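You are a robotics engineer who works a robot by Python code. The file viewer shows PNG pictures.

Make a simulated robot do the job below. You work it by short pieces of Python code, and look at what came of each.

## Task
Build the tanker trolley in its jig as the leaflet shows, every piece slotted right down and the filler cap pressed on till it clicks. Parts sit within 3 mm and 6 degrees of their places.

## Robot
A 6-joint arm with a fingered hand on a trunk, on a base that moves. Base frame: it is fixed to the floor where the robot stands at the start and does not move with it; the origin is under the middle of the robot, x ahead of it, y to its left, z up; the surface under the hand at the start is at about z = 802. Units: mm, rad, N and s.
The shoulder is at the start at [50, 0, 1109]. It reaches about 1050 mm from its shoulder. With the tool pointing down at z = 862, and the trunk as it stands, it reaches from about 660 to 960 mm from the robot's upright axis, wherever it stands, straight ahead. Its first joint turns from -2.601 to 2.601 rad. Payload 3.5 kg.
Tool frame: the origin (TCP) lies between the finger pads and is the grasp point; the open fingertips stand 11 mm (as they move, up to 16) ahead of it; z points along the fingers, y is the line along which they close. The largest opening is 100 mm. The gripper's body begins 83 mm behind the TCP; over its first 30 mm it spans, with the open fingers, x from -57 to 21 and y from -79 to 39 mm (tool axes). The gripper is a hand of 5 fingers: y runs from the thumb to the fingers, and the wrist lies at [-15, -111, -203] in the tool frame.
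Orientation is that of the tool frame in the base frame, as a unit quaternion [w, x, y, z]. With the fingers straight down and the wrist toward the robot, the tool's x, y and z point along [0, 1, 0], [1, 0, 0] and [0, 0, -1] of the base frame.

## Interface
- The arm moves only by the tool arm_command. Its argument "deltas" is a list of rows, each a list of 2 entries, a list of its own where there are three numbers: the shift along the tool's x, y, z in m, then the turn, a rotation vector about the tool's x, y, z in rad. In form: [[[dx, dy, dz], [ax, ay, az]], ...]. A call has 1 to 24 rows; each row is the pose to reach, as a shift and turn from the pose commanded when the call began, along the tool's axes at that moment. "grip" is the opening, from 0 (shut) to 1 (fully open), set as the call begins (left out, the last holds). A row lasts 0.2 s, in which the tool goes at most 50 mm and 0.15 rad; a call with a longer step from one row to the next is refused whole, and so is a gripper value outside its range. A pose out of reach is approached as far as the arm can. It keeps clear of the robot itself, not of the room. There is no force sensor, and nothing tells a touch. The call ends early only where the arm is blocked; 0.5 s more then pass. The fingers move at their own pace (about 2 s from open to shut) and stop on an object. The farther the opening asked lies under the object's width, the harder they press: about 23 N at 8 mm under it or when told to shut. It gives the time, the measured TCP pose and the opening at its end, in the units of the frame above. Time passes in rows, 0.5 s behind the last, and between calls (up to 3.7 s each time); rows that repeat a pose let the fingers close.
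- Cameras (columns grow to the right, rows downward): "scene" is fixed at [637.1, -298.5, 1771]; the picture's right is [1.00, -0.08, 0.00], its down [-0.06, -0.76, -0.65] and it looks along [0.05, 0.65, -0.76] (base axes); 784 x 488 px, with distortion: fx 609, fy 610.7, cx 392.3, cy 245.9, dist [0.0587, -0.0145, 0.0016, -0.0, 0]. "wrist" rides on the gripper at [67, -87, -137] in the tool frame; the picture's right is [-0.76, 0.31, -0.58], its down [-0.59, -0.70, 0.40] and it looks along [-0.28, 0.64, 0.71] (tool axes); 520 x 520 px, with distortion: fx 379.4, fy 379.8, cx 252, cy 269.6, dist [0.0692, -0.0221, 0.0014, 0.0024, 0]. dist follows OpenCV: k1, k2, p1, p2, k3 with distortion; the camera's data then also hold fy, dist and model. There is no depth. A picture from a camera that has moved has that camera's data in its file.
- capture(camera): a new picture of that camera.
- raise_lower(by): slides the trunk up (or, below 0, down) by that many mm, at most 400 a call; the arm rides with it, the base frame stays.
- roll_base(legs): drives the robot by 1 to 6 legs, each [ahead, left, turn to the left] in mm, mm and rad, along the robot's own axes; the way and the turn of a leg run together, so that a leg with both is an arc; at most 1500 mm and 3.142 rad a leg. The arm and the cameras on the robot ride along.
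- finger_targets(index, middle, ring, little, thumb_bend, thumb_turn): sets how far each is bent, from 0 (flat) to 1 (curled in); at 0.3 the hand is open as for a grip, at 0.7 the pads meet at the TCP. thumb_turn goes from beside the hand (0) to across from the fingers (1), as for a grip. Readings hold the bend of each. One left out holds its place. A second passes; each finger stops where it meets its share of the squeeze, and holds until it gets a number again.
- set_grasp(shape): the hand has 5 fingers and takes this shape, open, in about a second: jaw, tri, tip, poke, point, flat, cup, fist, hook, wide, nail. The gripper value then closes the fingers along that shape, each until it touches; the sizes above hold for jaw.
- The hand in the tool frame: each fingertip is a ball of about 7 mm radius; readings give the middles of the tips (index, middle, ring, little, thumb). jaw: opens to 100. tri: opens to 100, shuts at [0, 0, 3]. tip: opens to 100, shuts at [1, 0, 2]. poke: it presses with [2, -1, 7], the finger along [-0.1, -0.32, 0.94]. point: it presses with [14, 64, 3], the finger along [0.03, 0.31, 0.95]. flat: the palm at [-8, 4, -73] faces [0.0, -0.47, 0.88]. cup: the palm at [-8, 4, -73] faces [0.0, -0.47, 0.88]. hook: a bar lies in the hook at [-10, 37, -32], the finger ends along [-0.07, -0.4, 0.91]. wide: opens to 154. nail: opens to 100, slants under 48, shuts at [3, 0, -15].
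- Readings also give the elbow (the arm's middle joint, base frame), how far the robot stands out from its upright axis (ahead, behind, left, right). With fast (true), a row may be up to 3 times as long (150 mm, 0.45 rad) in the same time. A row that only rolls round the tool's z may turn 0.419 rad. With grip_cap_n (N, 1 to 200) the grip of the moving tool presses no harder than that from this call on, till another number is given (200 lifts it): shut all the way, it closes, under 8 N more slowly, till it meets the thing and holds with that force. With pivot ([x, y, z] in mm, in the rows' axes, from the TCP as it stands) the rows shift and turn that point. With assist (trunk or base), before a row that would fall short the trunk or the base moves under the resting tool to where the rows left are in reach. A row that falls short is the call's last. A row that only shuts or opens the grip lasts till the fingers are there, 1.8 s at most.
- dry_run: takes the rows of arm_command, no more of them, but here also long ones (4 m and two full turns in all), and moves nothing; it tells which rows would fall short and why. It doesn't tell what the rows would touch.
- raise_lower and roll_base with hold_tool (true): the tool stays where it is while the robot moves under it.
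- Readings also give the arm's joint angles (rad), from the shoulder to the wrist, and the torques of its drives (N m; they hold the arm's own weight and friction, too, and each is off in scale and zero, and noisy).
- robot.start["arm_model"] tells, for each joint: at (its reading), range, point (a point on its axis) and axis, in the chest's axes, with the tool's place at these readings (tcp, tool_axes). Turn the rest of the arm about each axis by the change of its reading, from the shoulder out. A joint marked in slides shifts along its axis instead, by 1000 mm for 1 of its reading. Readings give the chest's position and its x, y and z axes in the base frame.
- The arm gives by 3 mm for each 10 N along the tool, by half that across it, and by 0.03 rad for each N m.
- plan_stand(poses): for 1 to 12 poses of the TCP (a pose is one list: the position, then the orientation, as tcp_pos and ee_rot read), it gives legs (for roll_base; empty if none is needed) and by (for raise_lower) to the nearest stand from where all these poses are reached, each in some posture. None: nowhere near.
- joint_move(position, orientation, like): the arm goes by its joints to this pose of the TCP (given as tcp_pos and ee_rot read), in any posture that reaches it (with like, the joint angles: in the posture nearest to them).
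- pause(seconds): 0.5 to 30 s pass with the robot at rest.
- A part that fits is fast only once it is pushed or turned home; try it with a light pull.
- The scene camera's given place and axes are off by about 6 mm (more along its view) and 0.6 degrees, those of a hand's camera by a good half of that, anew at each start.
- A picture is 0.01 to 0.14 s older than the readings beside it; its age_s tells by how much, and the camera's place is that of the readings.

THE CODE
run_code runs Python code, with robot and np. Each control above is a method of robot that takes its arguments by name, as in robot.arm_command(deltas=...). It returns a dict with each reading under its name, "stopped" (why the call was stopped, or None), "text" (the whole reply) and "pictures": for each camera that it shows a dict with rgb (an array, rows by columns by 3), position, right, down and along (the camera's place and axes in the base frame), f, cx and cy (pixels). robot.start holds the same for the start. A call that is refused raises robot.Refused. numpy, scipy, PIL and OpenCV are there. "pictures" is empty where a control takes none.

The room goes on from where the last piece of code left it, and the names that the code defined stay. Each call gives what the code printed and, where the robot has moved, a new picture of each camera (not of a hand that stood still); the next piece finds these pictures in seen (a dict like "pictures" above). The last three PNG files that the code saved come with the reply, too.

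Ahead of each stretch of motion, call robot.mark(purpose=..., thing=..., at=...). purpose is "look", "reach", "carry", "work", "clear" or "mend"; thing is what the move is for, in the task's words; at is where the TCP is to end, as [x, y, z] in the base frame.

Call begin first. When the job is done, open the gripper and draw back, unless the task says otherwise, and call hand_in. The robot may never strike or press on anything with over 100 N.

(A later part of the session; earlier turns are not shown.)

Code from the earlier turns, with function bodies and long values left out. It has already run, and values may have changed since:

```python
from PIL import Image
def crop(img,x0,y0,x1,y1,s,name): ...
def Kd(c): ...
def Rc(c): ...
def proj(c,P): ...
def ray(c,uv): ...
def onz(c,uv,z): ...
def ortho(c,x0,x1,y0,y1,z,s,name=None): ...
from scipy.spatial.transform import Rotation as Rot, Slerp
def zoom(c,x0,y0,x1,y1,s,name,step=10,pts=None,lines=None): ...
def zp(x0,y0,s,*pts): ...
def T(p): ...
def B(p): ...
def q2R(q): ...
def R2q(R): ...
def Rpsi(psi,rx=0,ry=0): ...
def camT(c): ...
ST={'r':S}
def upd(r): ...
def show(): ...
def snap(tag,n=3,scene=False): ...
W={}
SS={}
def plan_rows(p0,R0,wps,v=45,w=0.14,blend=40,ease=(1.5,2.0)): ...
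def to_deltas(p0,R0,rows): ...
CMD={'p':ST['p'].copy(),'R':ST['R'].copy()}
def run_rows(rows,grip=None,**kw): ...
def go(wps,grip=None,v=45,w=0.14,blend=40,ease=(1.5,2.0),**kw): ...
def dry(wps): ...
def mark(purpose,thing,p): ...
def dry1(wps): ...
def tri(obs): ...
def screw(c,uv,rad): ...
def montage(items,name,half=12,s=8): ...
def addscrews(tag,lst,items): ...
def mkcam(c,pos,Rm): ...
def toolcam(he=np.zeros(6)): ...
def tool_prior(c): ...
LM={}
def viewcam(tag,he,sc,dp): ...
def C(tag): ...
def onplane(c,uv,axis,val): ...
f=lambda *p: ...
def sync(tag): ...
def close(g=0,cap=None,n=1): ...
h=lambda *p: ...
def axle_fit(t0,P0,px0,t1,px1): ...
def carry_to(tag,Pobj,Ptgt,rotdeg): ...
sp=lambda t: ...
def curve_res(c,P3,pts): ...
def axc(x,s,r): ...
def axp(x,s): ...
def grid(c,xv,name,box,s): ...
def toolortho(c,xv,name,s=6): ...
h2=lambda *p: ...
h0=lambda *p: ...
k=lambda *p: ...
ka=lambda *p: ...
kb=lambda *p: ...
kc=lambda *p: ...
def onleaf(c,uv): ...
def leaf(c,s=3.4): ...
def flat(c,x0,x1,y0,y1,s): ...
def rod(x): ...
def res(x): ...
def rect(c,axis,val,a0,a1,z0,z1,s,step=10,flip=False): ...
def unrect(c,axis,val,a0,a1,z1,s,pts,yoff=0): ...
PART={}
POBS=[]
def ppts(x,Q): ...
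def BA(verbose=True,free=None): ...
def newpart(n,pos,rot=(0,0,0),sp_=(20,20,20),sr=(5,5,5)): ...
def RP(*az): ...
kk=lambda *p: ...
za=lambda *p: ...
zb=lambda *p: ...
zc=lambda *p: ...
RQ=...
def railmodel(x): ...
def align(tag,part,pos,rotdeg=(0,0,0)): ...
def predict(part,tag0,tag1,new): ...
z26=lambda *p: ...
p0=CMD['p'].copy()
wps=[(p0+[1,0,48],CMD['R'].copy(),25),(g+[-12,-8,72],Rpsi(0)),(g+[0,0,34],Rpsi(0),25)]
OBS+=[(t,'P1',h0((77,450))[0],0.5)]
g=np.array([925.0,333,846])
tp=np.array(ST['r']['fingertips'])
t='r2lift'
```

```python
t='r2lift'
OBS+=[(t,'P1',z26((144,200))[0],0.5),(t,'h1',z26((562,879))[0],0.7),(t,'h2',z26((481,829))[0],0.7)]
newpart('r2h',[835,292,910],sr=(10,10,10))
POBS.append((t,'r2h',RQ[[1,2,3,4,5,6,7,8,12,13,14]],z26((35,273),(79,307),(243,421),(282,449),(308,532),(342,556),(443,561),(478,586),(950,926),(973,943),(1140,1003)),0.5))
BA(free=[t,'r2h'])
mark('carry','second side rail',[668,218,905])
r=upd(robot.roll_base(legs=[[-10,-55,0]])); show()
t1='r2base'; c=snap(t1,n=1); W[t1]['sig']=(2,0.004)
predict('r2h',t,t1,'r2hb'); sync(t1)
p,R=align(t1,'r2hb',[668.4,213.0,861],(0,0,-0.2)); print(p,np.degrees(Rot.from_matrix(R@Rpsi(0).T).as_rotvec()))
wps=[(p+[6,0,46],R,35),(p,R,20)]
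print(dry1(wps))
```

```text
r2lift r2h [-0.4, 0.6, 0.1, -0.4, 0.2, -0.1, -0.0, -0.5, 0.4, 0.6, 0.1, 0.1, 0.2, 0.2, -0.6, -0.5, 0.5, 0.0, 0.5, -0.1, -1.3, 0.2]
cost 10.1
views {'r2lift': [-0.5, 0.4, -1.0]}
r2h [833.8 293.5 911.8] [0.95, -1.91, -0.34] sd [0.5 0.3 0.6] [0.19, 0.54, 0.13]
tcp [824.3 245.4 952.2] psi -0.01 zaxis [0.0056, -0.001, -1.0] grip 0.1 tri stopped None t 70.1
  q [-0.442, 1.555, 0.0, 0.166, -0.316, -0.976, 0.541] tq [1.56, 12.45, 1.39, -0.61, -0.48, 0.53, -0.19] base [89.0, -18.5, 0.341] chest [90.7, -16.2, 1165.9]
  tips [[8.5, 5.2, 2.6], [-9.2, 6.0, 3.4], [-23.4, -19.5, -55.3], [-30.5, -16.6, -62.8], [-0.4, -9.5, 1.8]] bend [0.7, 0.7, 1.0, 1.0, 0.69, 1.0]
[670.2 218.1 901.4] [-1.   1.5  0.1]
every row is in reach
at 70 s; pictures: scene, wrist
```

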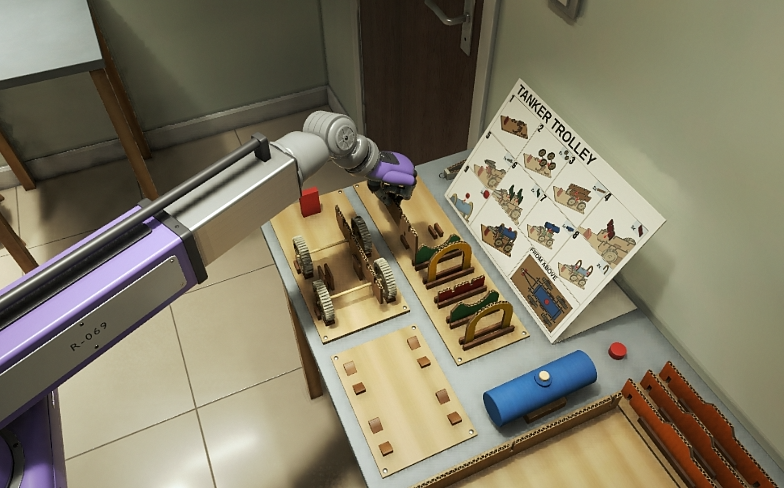

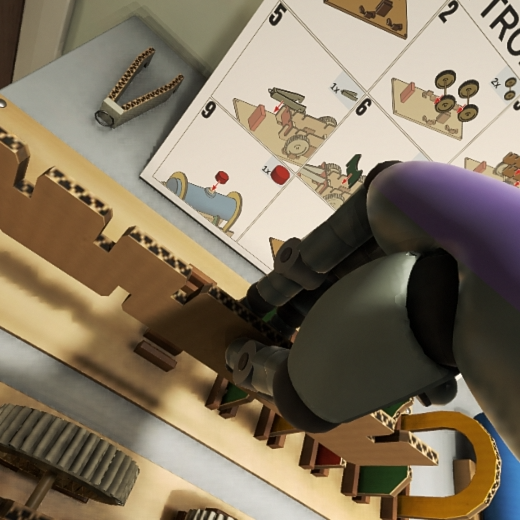

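```python
r=go(wps,blend=18); show()
t='r2over'; c=snap(t,scene=True); W[t]['sig']=(1.5,0.003)
predict('r2hb','r2base',t,'r2h2')
c=C(t)
zoom(c,0,80,520,520,2.6,'a.png',step=20,pts=np.r_[proj(c,ppts(PART['r2h2'],RQ)),proj(c,[LM[n] for n in ('g1','g2','g3','g4','J3','A0','A1','c1','c2')]),proj(c,ppts(PART['r1j'],RQ))])
```

```text
err p [ 0.6 -0.7  0.5] rot(deg, table axes) [0.06, 0.03, -0.12]
tcp [670.8 217.3 901.9] psi -0.02 zaxis [-0.0273, -0.0168, -0.9995] grip 0.0 tri stopped None t 72.8
  q [-0.524, 1.457, 0.0, 0.028, -0.38, -0.944, 0.663] tq [1.34, 9.39, 1.18, -2.04, -0.5, 0.63, -0.22] base [88.9, -18.6, 0.341] chest [90.2, -18.1, 1165.5]
  tips [[8.5, 5.2, 2.6], [-9.2, 6.0, 3.4], [-23.4, -19.5, -55.3], [-30.5, -16.6, -62.8], [0.5, -9.6, 2.6]] bend [0.7, 0.7, 1.0, 1.0, 0.69, 1.0]
at 73 s; pictures: scene, wrist, a.png
```

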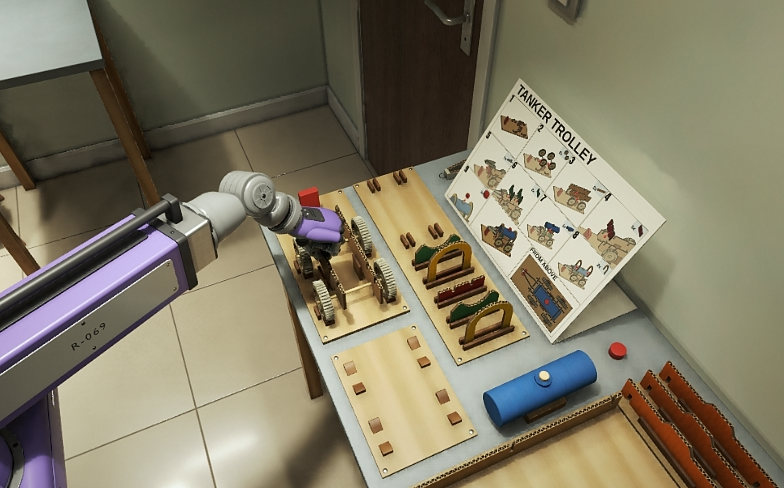

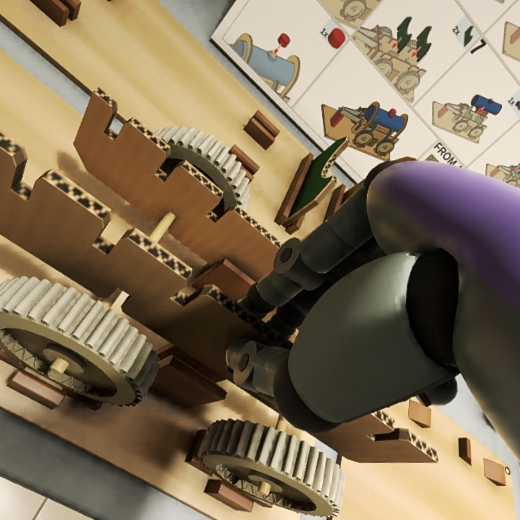

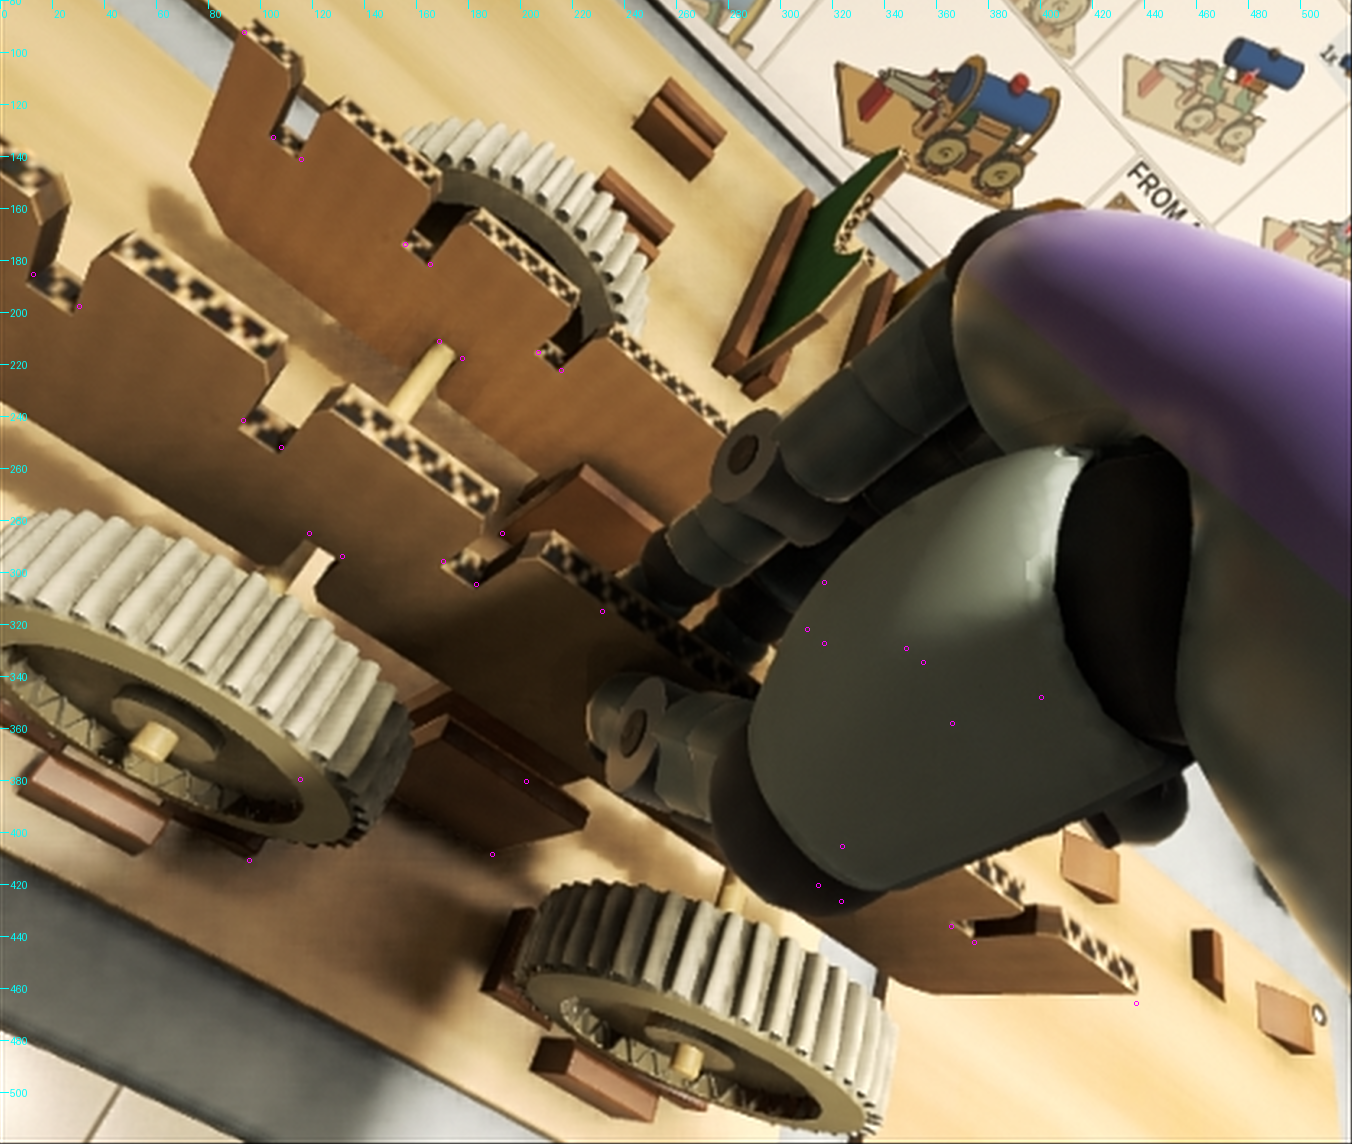

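```python
OBS+=[(t,'g1',z26((492,853))[0],0.8),(t,'c1',z26((249,858))[0],0.7),(t,'g4',z26((503,533))[0],0.8),(t,'A2',z26((1319.5,1014.5))[0],0.5)]
POBS.append((t,'r1j',RQ[[0,1,2,3,4,7,8]],z26((244,30),(274,139),(298,157),(405,244),(429,265),(538,350),(561,370)),0.6))
POBS.append((t,'r2h2',RQ[[1,2,3,4,5,6,7,8,12,13,14]],z26((26,285),(72,316),(238,428),(277,455),(304,539),(339,561),(441,566),(474,589),(951,921),(975,938),(1138,993)),0.5))
BA(free=[t,'r2h2','r1j']); c=C(t); print(c['tp'])
print('guide top outer edge',onz(c,z26((447,728),(585,826)),852.5))
print('axle ends',onz(c,z26((148,752),(684,1072)),848.5))
print('stops foot',onz(c,z26((17,795),(139,854),(530,1067),(652,1122)),809.6))
zoom(c,0,260,200,420,6,'a.png',lines=[proj(c,axc(np.array([704.4,272.8,848.6,0,0]),-70.5,r_)) for r_ in (34.8,26.8)])
zoom(c,180,400,360,520,6,'b.png',lines=[proj(c,axc(np.array([704.2,153.2,848.6,0,0]),-70.5,r_)) for r_ in (34.8,26.8)])
```

```text
r1back r1j [-0.1, -0.3, -0.0, 0.7, 0.0, 0.1, 0.5, -0.3, -0.2, -0.2, -0.2, 0.3, 0.2, -0.0, -0.2, -0.3, 0.0, 0.3, 0.1, -0.3, -0.2, 0.1]
r2over r1j [-0.1, 0.5, -0.6, -1.1, 0.9, 0.7, -0.1, -0.3, 0.3, -0.5, 0.0, 0.5, -0.1, -0.1]
r2over r2h2 [-0.1, -0.1, -0.1, -0.1, 0.1, 0.0, 0.1, -0.2, 0.5, 0.4, -0.1, 0.4, -0.2, -0.2, -0.1, -0.2, 0.4, -0.1, 0.0, -0.4, -0.4, 0.5]
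cost 11.1
views {'r2over': [-0.3, -0.2, 0.2]}
r2h2 [667.8 212.4 860.4] [-0.25, 0.55, 0.35] sd [0.4 0.2 0.4] [0.17, 0.56, 0.12]
r1j [740.1 212.7 833.7] [-0.51, 1.23, -0.56] sd [0.3 0.1 0.1] [0.12, 0.45, 0.1]
[669.9 217.6 901.2]
guide top outer edge [[661.  231.8 852.5]
 [659.4 196.3 852.5]]
axle ends [[632.4 274.1 848.5]
 [630.6 154.3 848.5]]
stops foot [[624.9 285.9 809.6]
 [625.5 261.8 809.6]
 [625.  166.3 809.6]
 [627.2 131.7 809.6]]
at 73 s; pictures: a.png, b.png
```

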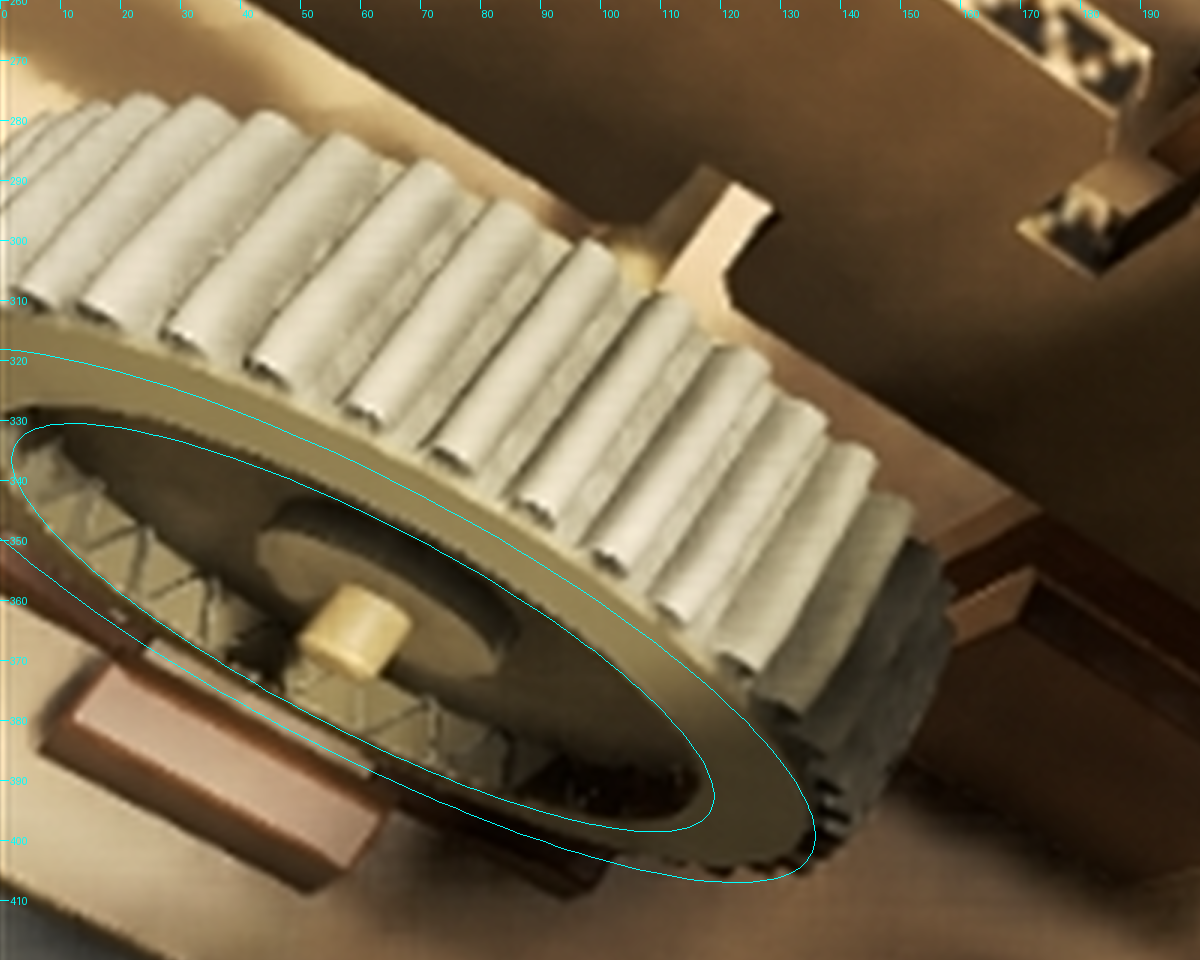

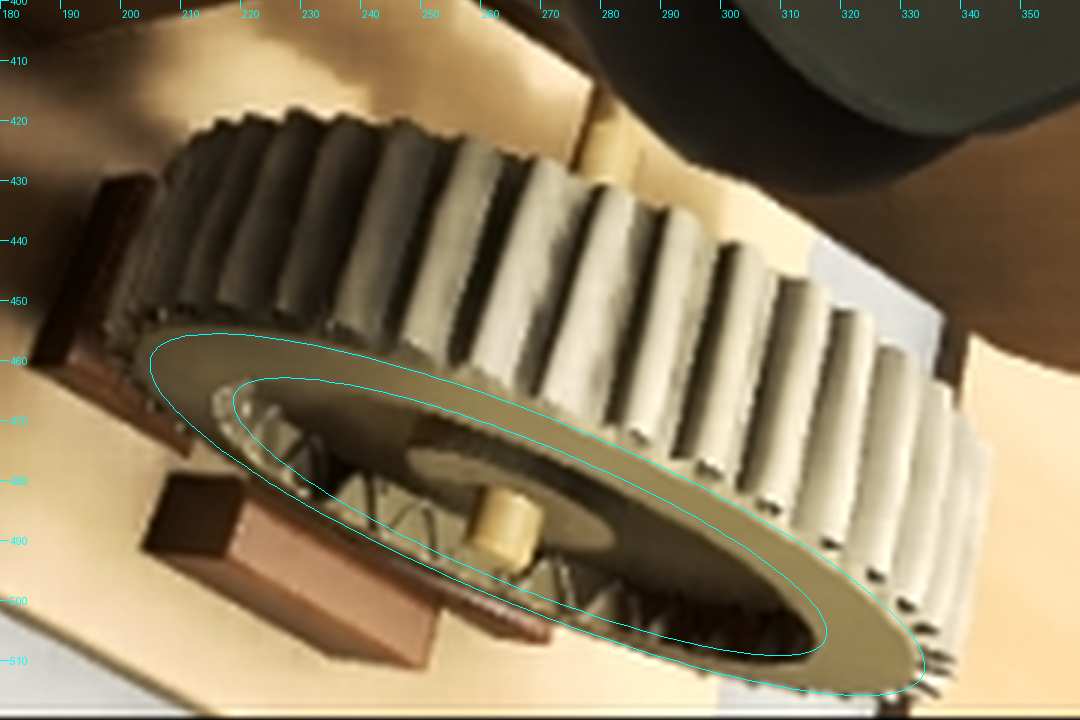

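```python
sync(t)
p1,R=align(t,'r2h2',[668.4,213.0,855],(-0.2,0,-0.35)); p2=p1+[0,0,-21.8]; print(p1,p2)
mark('carry','second side rail',p2)
rows=[(p1*0.5+CMD['p']*0.5,R),(p1,R)]+[(p1+(p2-p1)*k,R) for k in (0.13,0.32,0.56,0.8,0.95,1)]
r=run_rows(rows); show()
t='r2in'; c=snap(t,scene=True); W[t]['sig']=(1.0,0.002)
predict('r2h2','r2over',t,'r2j'); c=C(t)
zoom(c,0,80,520,520,2.6,'a.png',step=20,pts=np.r_[proj(c,ppts(PART['r2j'],RQ)),proj(c,[LM[n] for n in ('g1','g4','J3','A0','A1','A2','c1')]),proj(c,ppts(PART['r1j'],RQ))])
```

```text
[670.2 218.2 895.9] [670.2 218.2 874.1]
err p [1.7 0.6 0.2] rot(deg, table axes) [0.17, -0.1, 0.38]
tcp [671.9 218.7 874.3] psi -0.43 zaxis [-0.0153, -0.0131, -0.9998] grip 4.3 tri stopped None t 74.7
  q [-0.527, 1.401, 0.0, 0.03, -0.408, -0.887, 0.709] tq [1.45, 9.23, 1.28, -3.51, -0.63, 0.11, -0.28] base [88.9, -18.6, 0.341] chest [90.0, -18.1, 1165.5]
  tips [[8.2, 7.7, 2.0], [-9.2, 6.8, 3.6], [-23.4, -19.5, -55.3], [-30.5, -16.6, -62.8], [-1.7, -8.1, 2.1]] bend [0.71, 0.7, 1.0, 1.0, 0.69, 1.0]
at 75 s; pictures: scene, wrist, a.png
```

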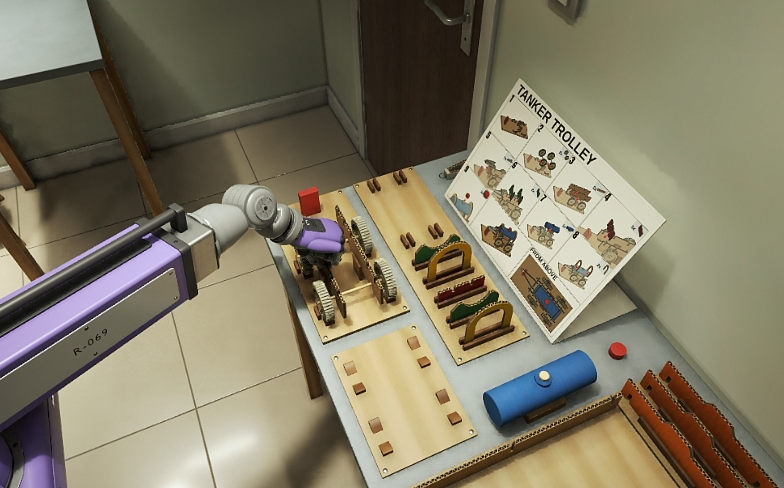

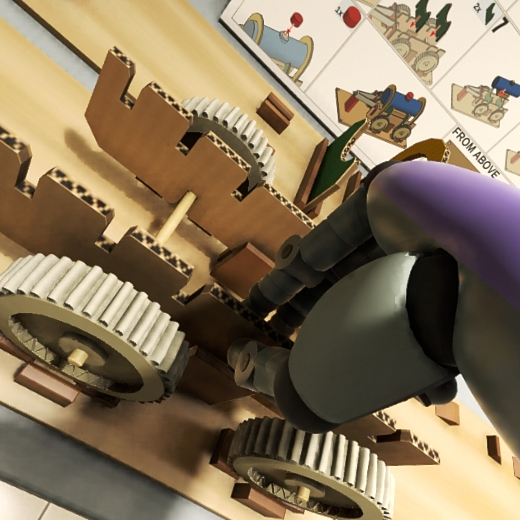

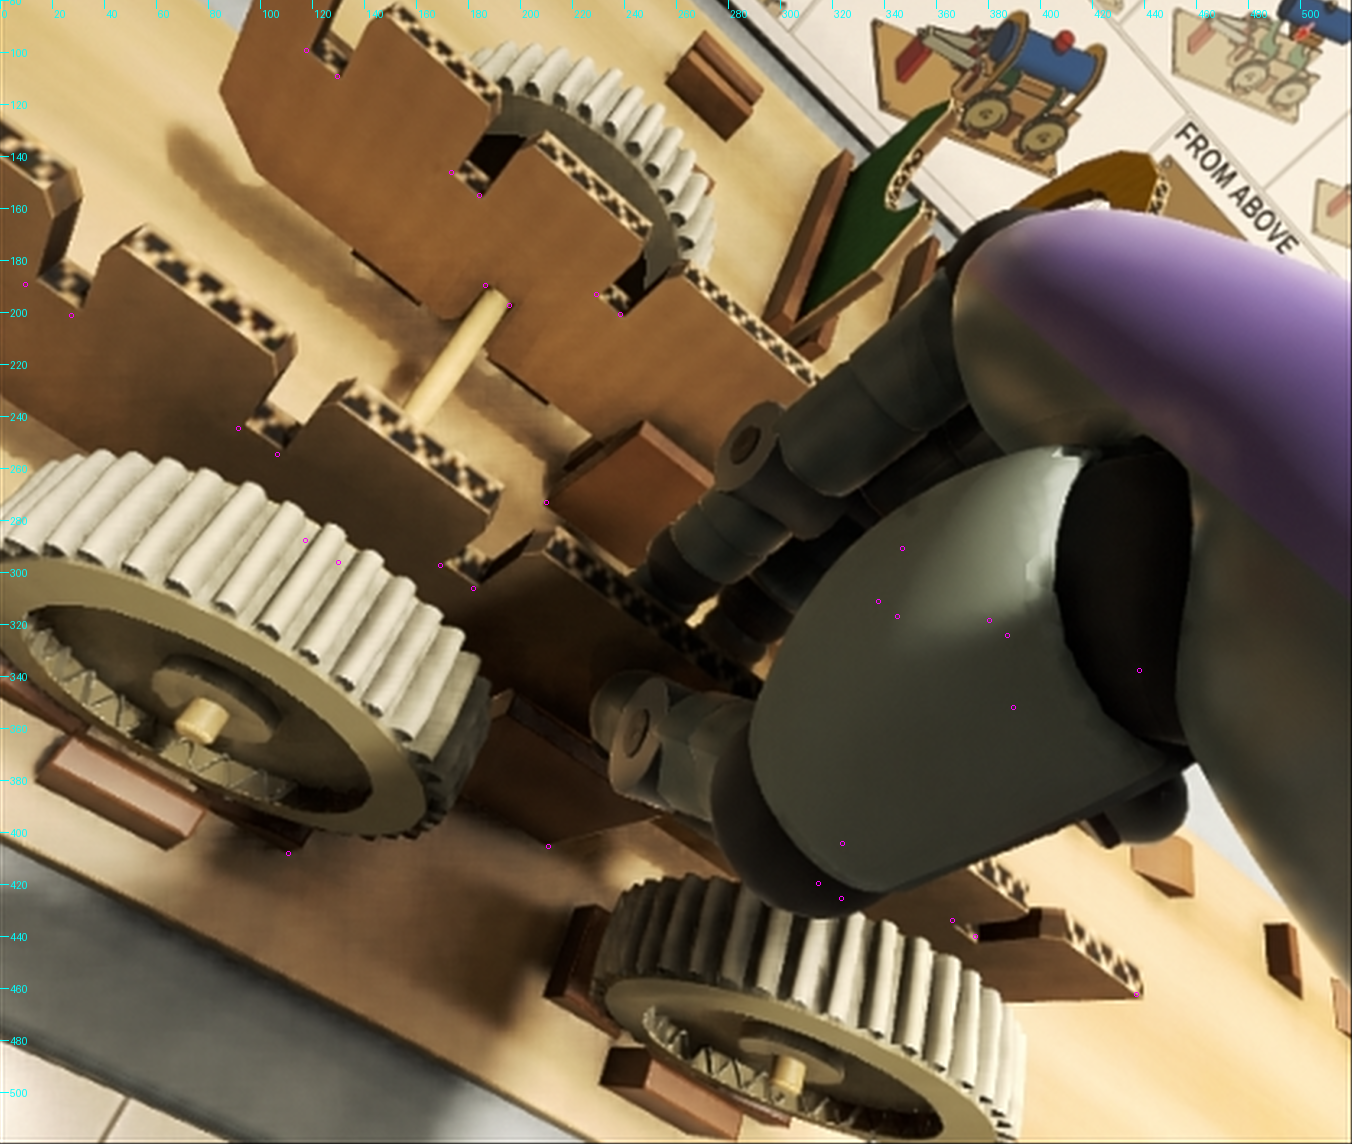

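```python
OBS+=[(t,'g1',z26((548,845))[0],1.0),(t,'c1',z26((293,851))[0],0.8),(t,'g4',z26((547,502))[0],0.8)]
POBS.append((t,'r1j',RQ[[1,2,3,4,7,8]],z26((309,55),(339,78),(454,174),(482,197),(598,294),(623,316)),0.6))
POBS.append((t,'r2j',RQ[[1,2,3,4,7,8,12,13,14]],z26((37,275),(83,308),(244,423),(283,450),(445,562),(478,586),(953,924),(977,942),(1142,998)),0.5))
BA(free=[t,'r2j']); c=C(t); print(c['tp'])
```

```text
r2in {'g1': [0.8, -0.1]}
r2in r1j [0.2, -0.9, 0.5, 0.2, -0.1, 0.1, -0.4, 0.1, -0.1, 0.4, -0.3, -0.2]
r2in r2j [-0.2, 0.8, -0.5, 0.2, 0.5, -0.4, 0.3, -0.5, 0.0, -0.1, -0.0, -0.4, 0.5, 0.5, 0.1, -0.0, -0.7, 0.0]
cost 8.4
views {'r2in': [-0.6, 0.4, 0.5]}
r2j [667.4 212.9 834.4] [0.01, 1.91, -0.79] sd [0.8 0.2 0.4] [0.19, 1.05, 0.15]
[670.1 218.2 874.9]
at 75 s; pictures: none, as the robot has not moved
```

```python
s2=C('s2'); a=C('a2pre')
print('holder feet s2',onz(s2,h0((252,423),(276,508),(300,600),(328,698),(354,802)),806.8))
print('holder feet a2pre',onz(a,h0((83,418),(222,517),(37,389),(184,490)),806.8))
zoom(s2,105,140,280,370,5.5,'a.png')
Image.fromarray(np.vstack([rect(s2,1,v,830,960,795,890,7) for v in (178.5,128.5)])).save('b.png')
Image.fromarray(np.vstack([rect(C('scene'),1,v,830,960,795,890,7) for v in (128.5,78.5)])).save('c.png')
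```

```text
holder feet s2 [[843.2 172.1 806.8]
 [843.6 123.2 806.8]
 [843.2  73.1 806.8]
 [844.1  22.7 806.8]
 [843.5 -27.1 806.8]]
holder feet a2pre [[842.8  22.6 806.8]
 [841.9 -26.8 806.8]
 [841.9  36.9 806.8]
 [842.1 -12.7 806.8]]
at 75 s; pictures: a.png, b.png, c.png
```

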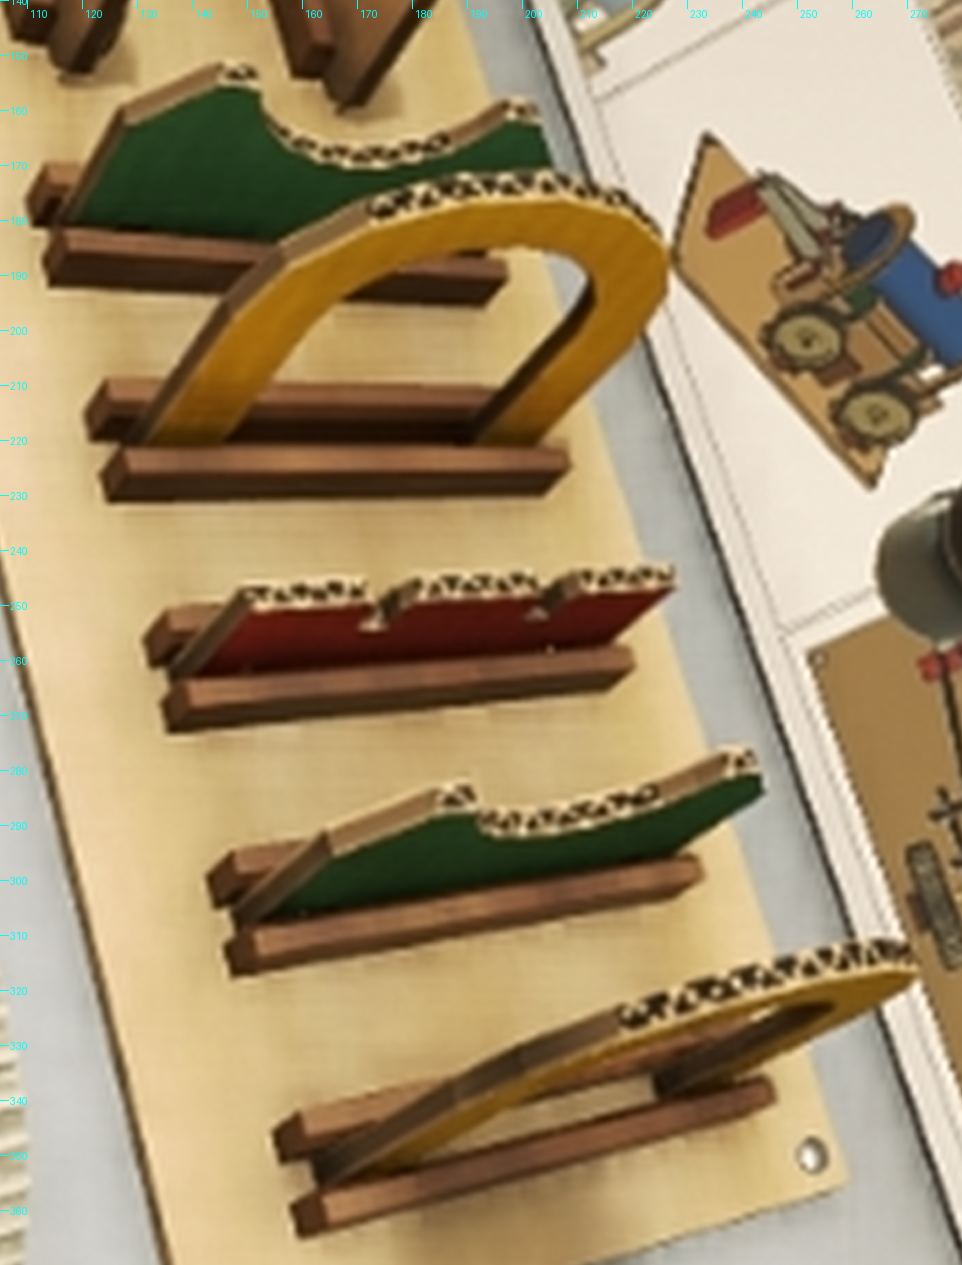

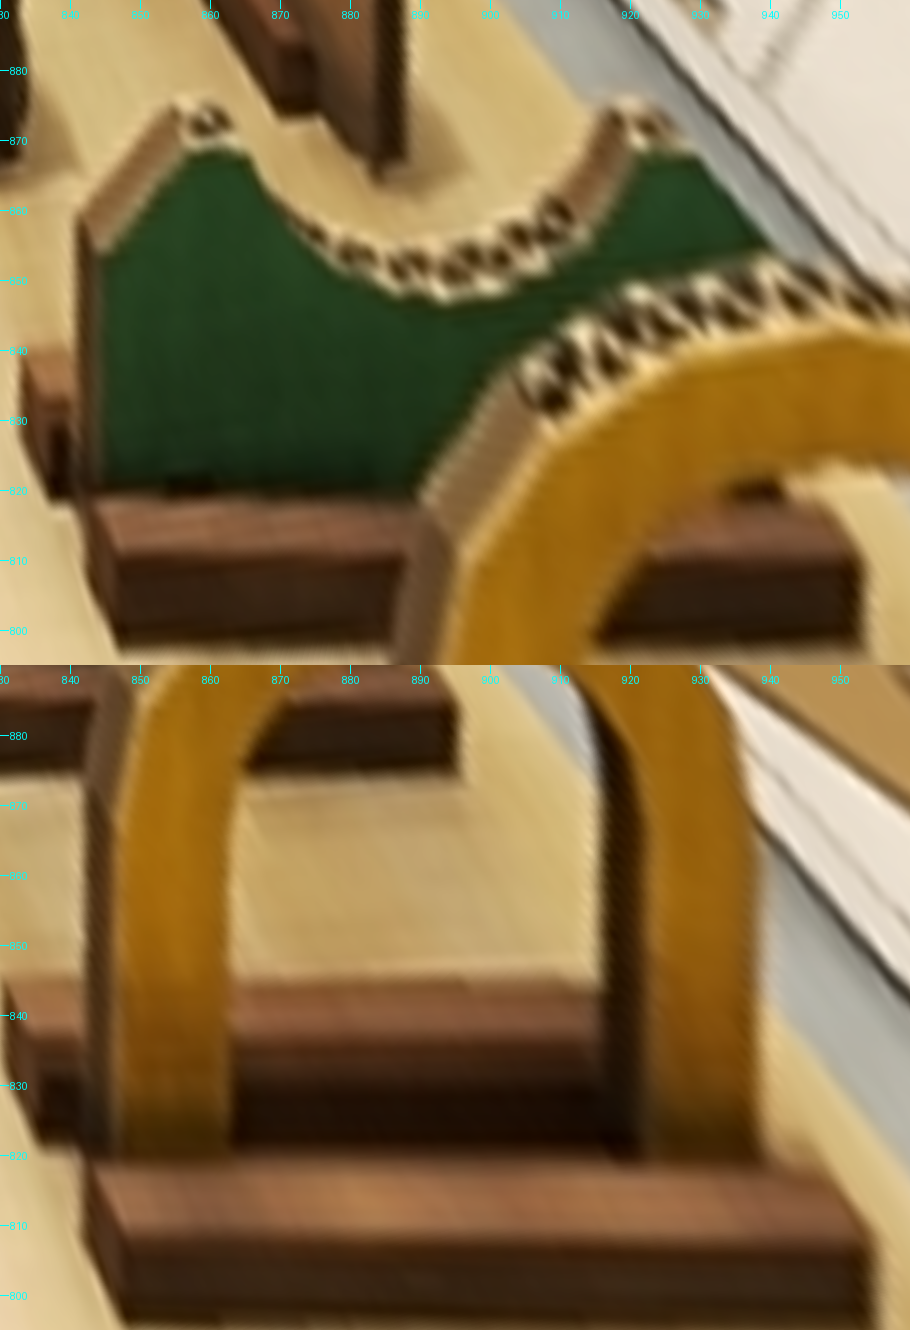

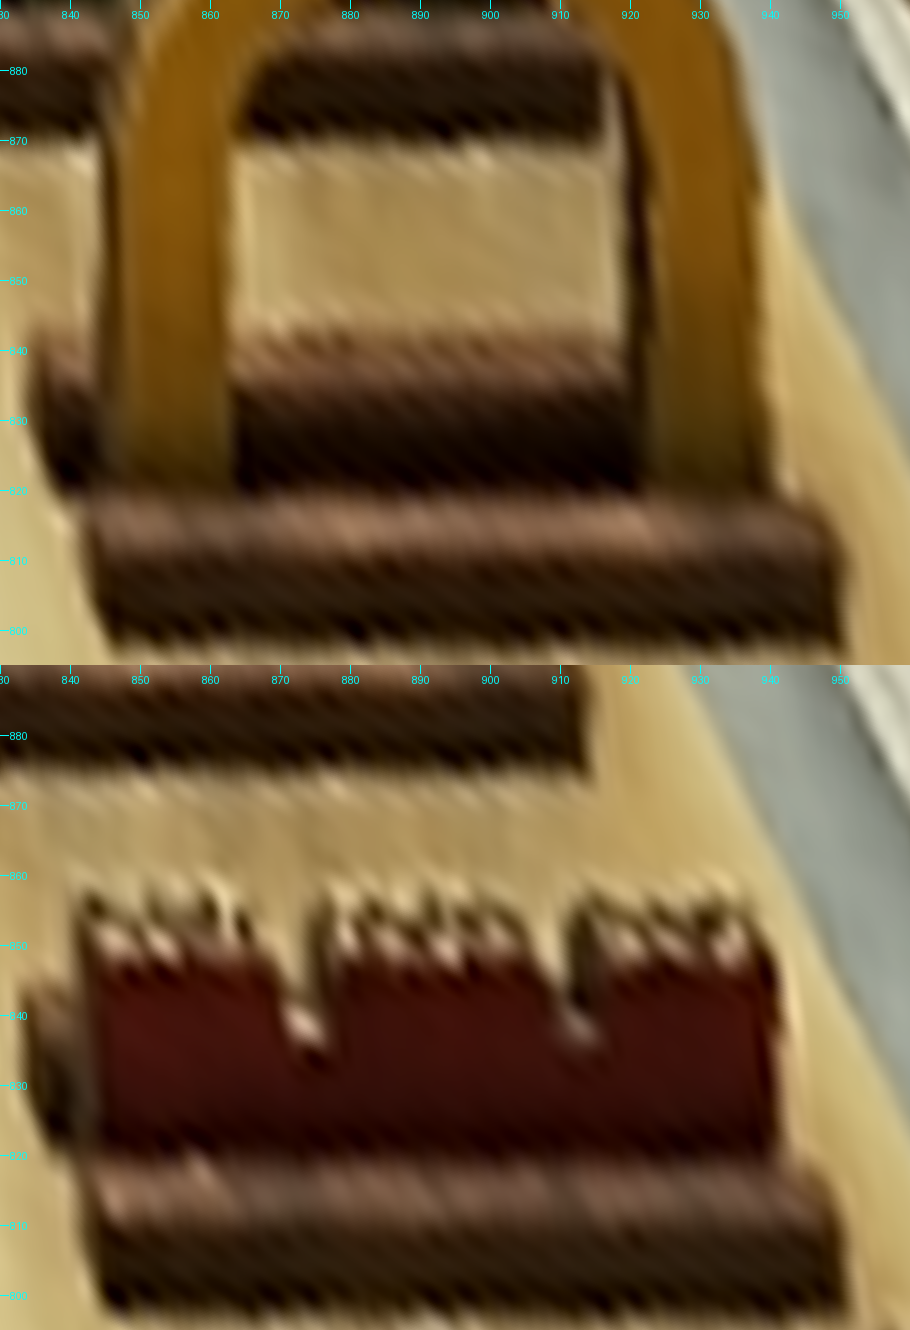

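```python
def tool2w(c,Q): return np.atleast_2d(np.array(Q,float))@c['tR'].T+c['tp']
ims=[]
for t_ in ('r1over','r2pre'):
    c=C(t_); s_=sp(t_); uv=proj(s_,c['tp'])[0].astype(int)
    L=[proj(s_,tool2w(c,[[x,y,z] for x,z in [(20,-72),(-55,-72)]])) for y in (40,47)]+[proj(s_,tool2w(c,[[x,40,z] for x,z in [(8,-72),(8,-33),(-45,-33)]]))]
    ims.append(np.array(zoom(s_,uv[0]-45,uv[1]-65,uv[0]+35,uv[1]+15,9,None,lines=L,step=0)))
Image.fromarray(np.hstack(ims)).save('a.png')
Image.fromarray(np.hstack([rect(C('scene'),1,v,835,950,795,925,6) for v in (130,-19.8)])).save('b.png')
Image.fromarray(np.hstack([rect(C('s2'),1,v,835,950,795,925,6) for v in (130,80.1)])).save('c.png')
```

```text
at 75 s; pictures: a.png, b.png, c.png
```

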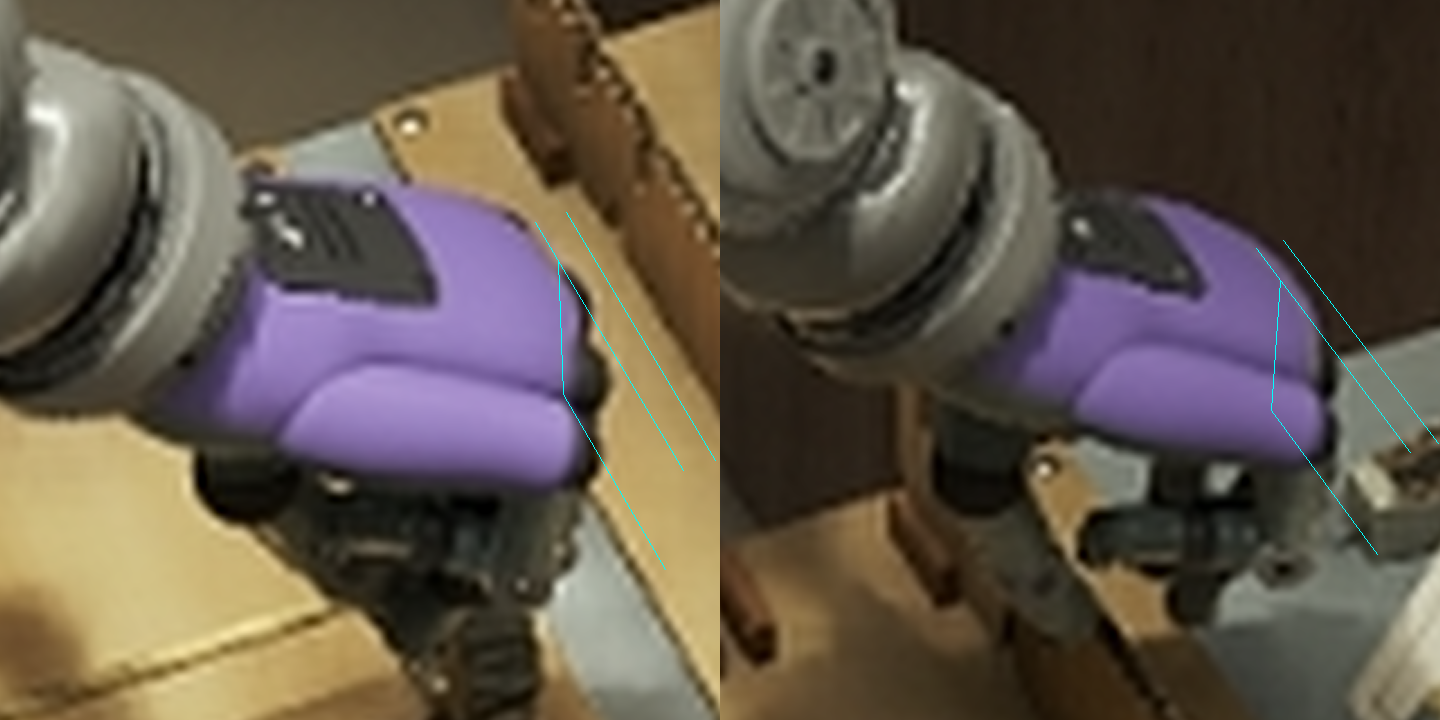

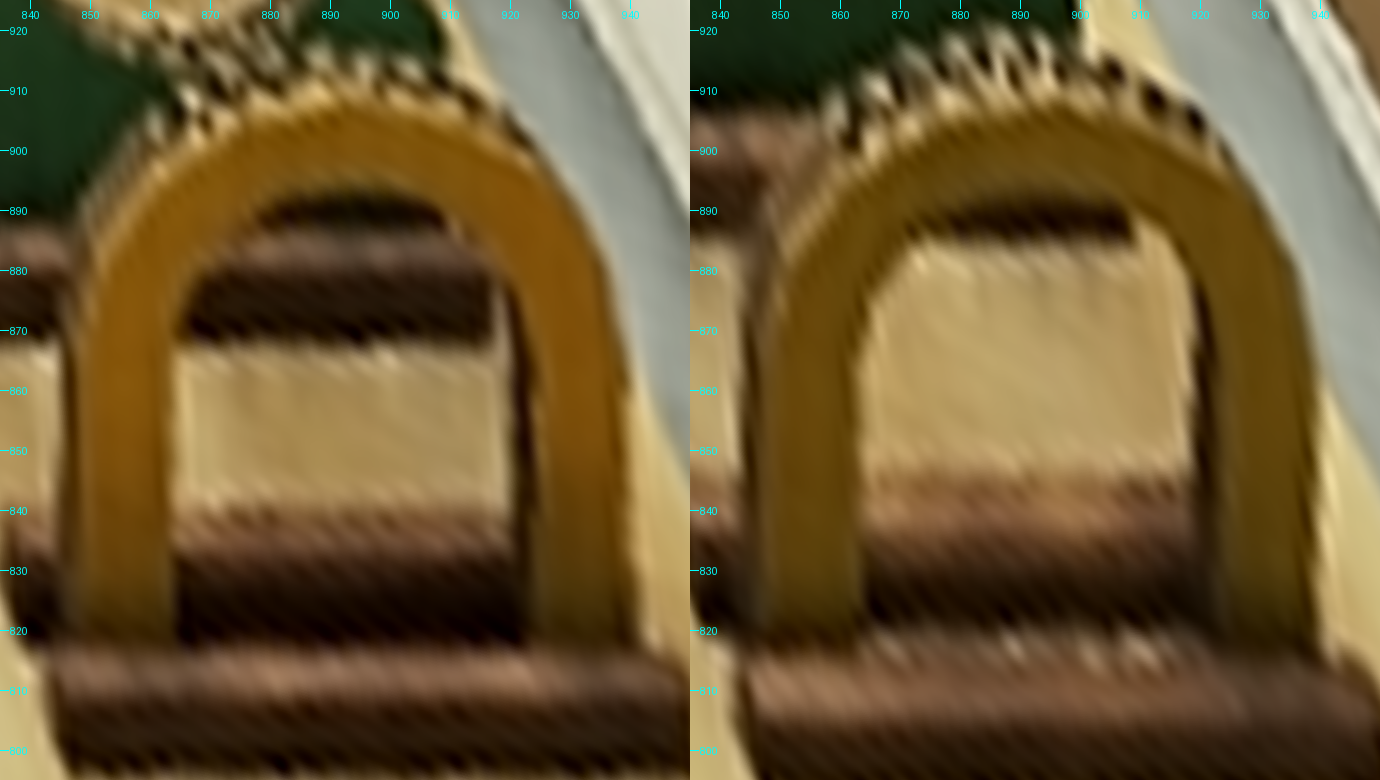

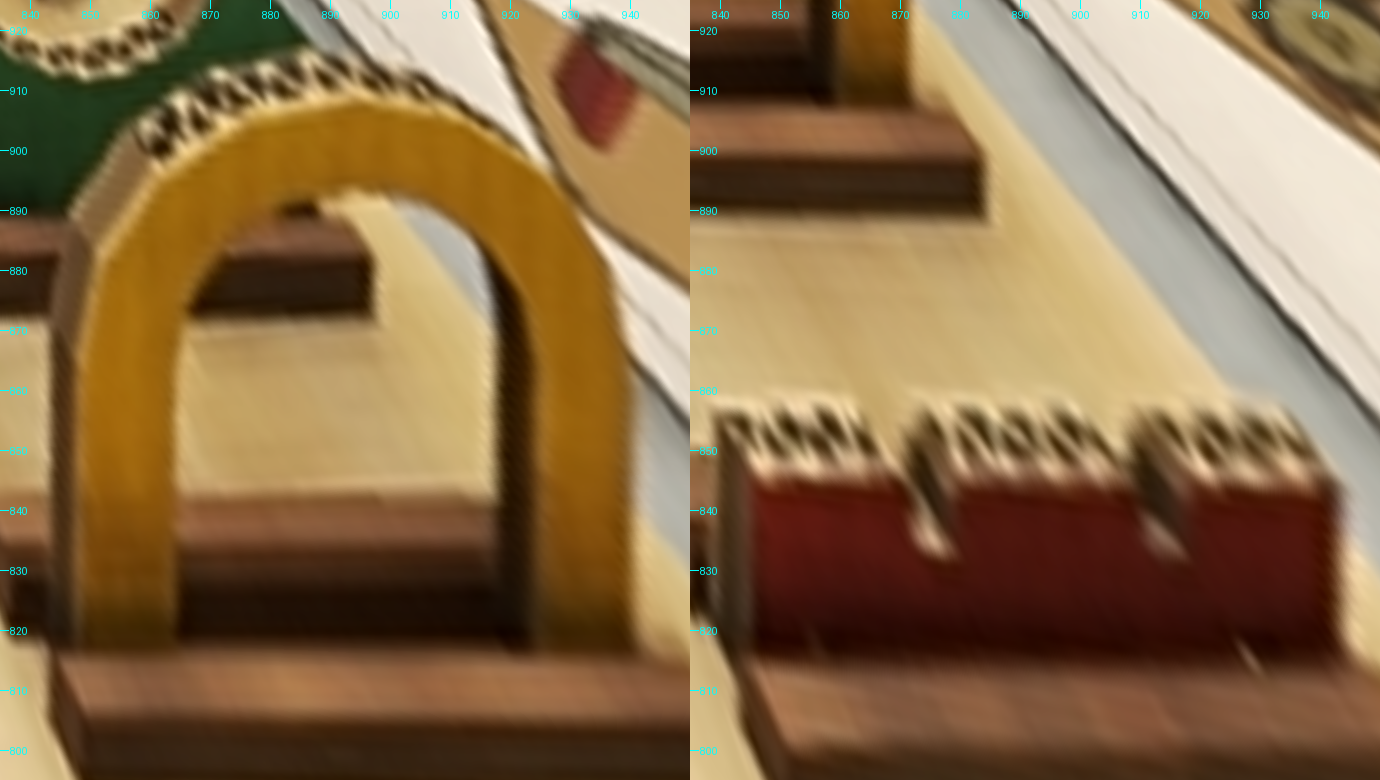

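```python
sync('r2in'); p0=CMD['p'].copy()
mark('clear','second side rail',p0+[0,0,55])
r=close(0.14); show()
c=snap('r2rel',n=1)
gc=np.array([893.5,82,837.5])
wps=[(p0+[0,0,60],CMD['R'].copy(),25),(np.array([860,90,945]),Rpsi(80)),(gc+[0,-1,100],Rpsi(90)),(gc+[0,-1,45],Rpsi(90),28)]
print(dry1(wps+[(gc,Rpsi(90))]))
zoom(C('r2rel'),0,80,520,520,2.6,'a.png',step=20,pts=proj(C('r2rel'),ppts(PART['r2j'],RQ)))
```

```text
err p [ 2.   0.3 -0.9] rot(deg, table axes) [-0.02, 0.01, 0.08]
tcp [672.1 218.4 874. ] psi -0.43 zaxis [-0.0153, -0.0131, -0.9998] grip 14.4 tri stopped None t 76.3
  q [-0.527, 1.401, 0.0, 0.03, -0.41, -0.887, 0.709] tq [1.19, 9.69, 1.09, -3.6, -0.49, 0.49, -0.21] base [88.9, -18.6, 0.341] chest [90.2, -18.1, 1165.5]
  tips [[9.5, 13.9, 4.7], [-8.8, 15.1, 4.2], [-23.3, -18.9, -45.9], [-32.9, -16.7, -54.0], [0.0, -15.4, 2.8]] bend [0.65, 0.64, 0.97, 0.99, 0.65, 1.0]
every row is in reach
at 76 s; pictures: scene, wrist, a.png
```

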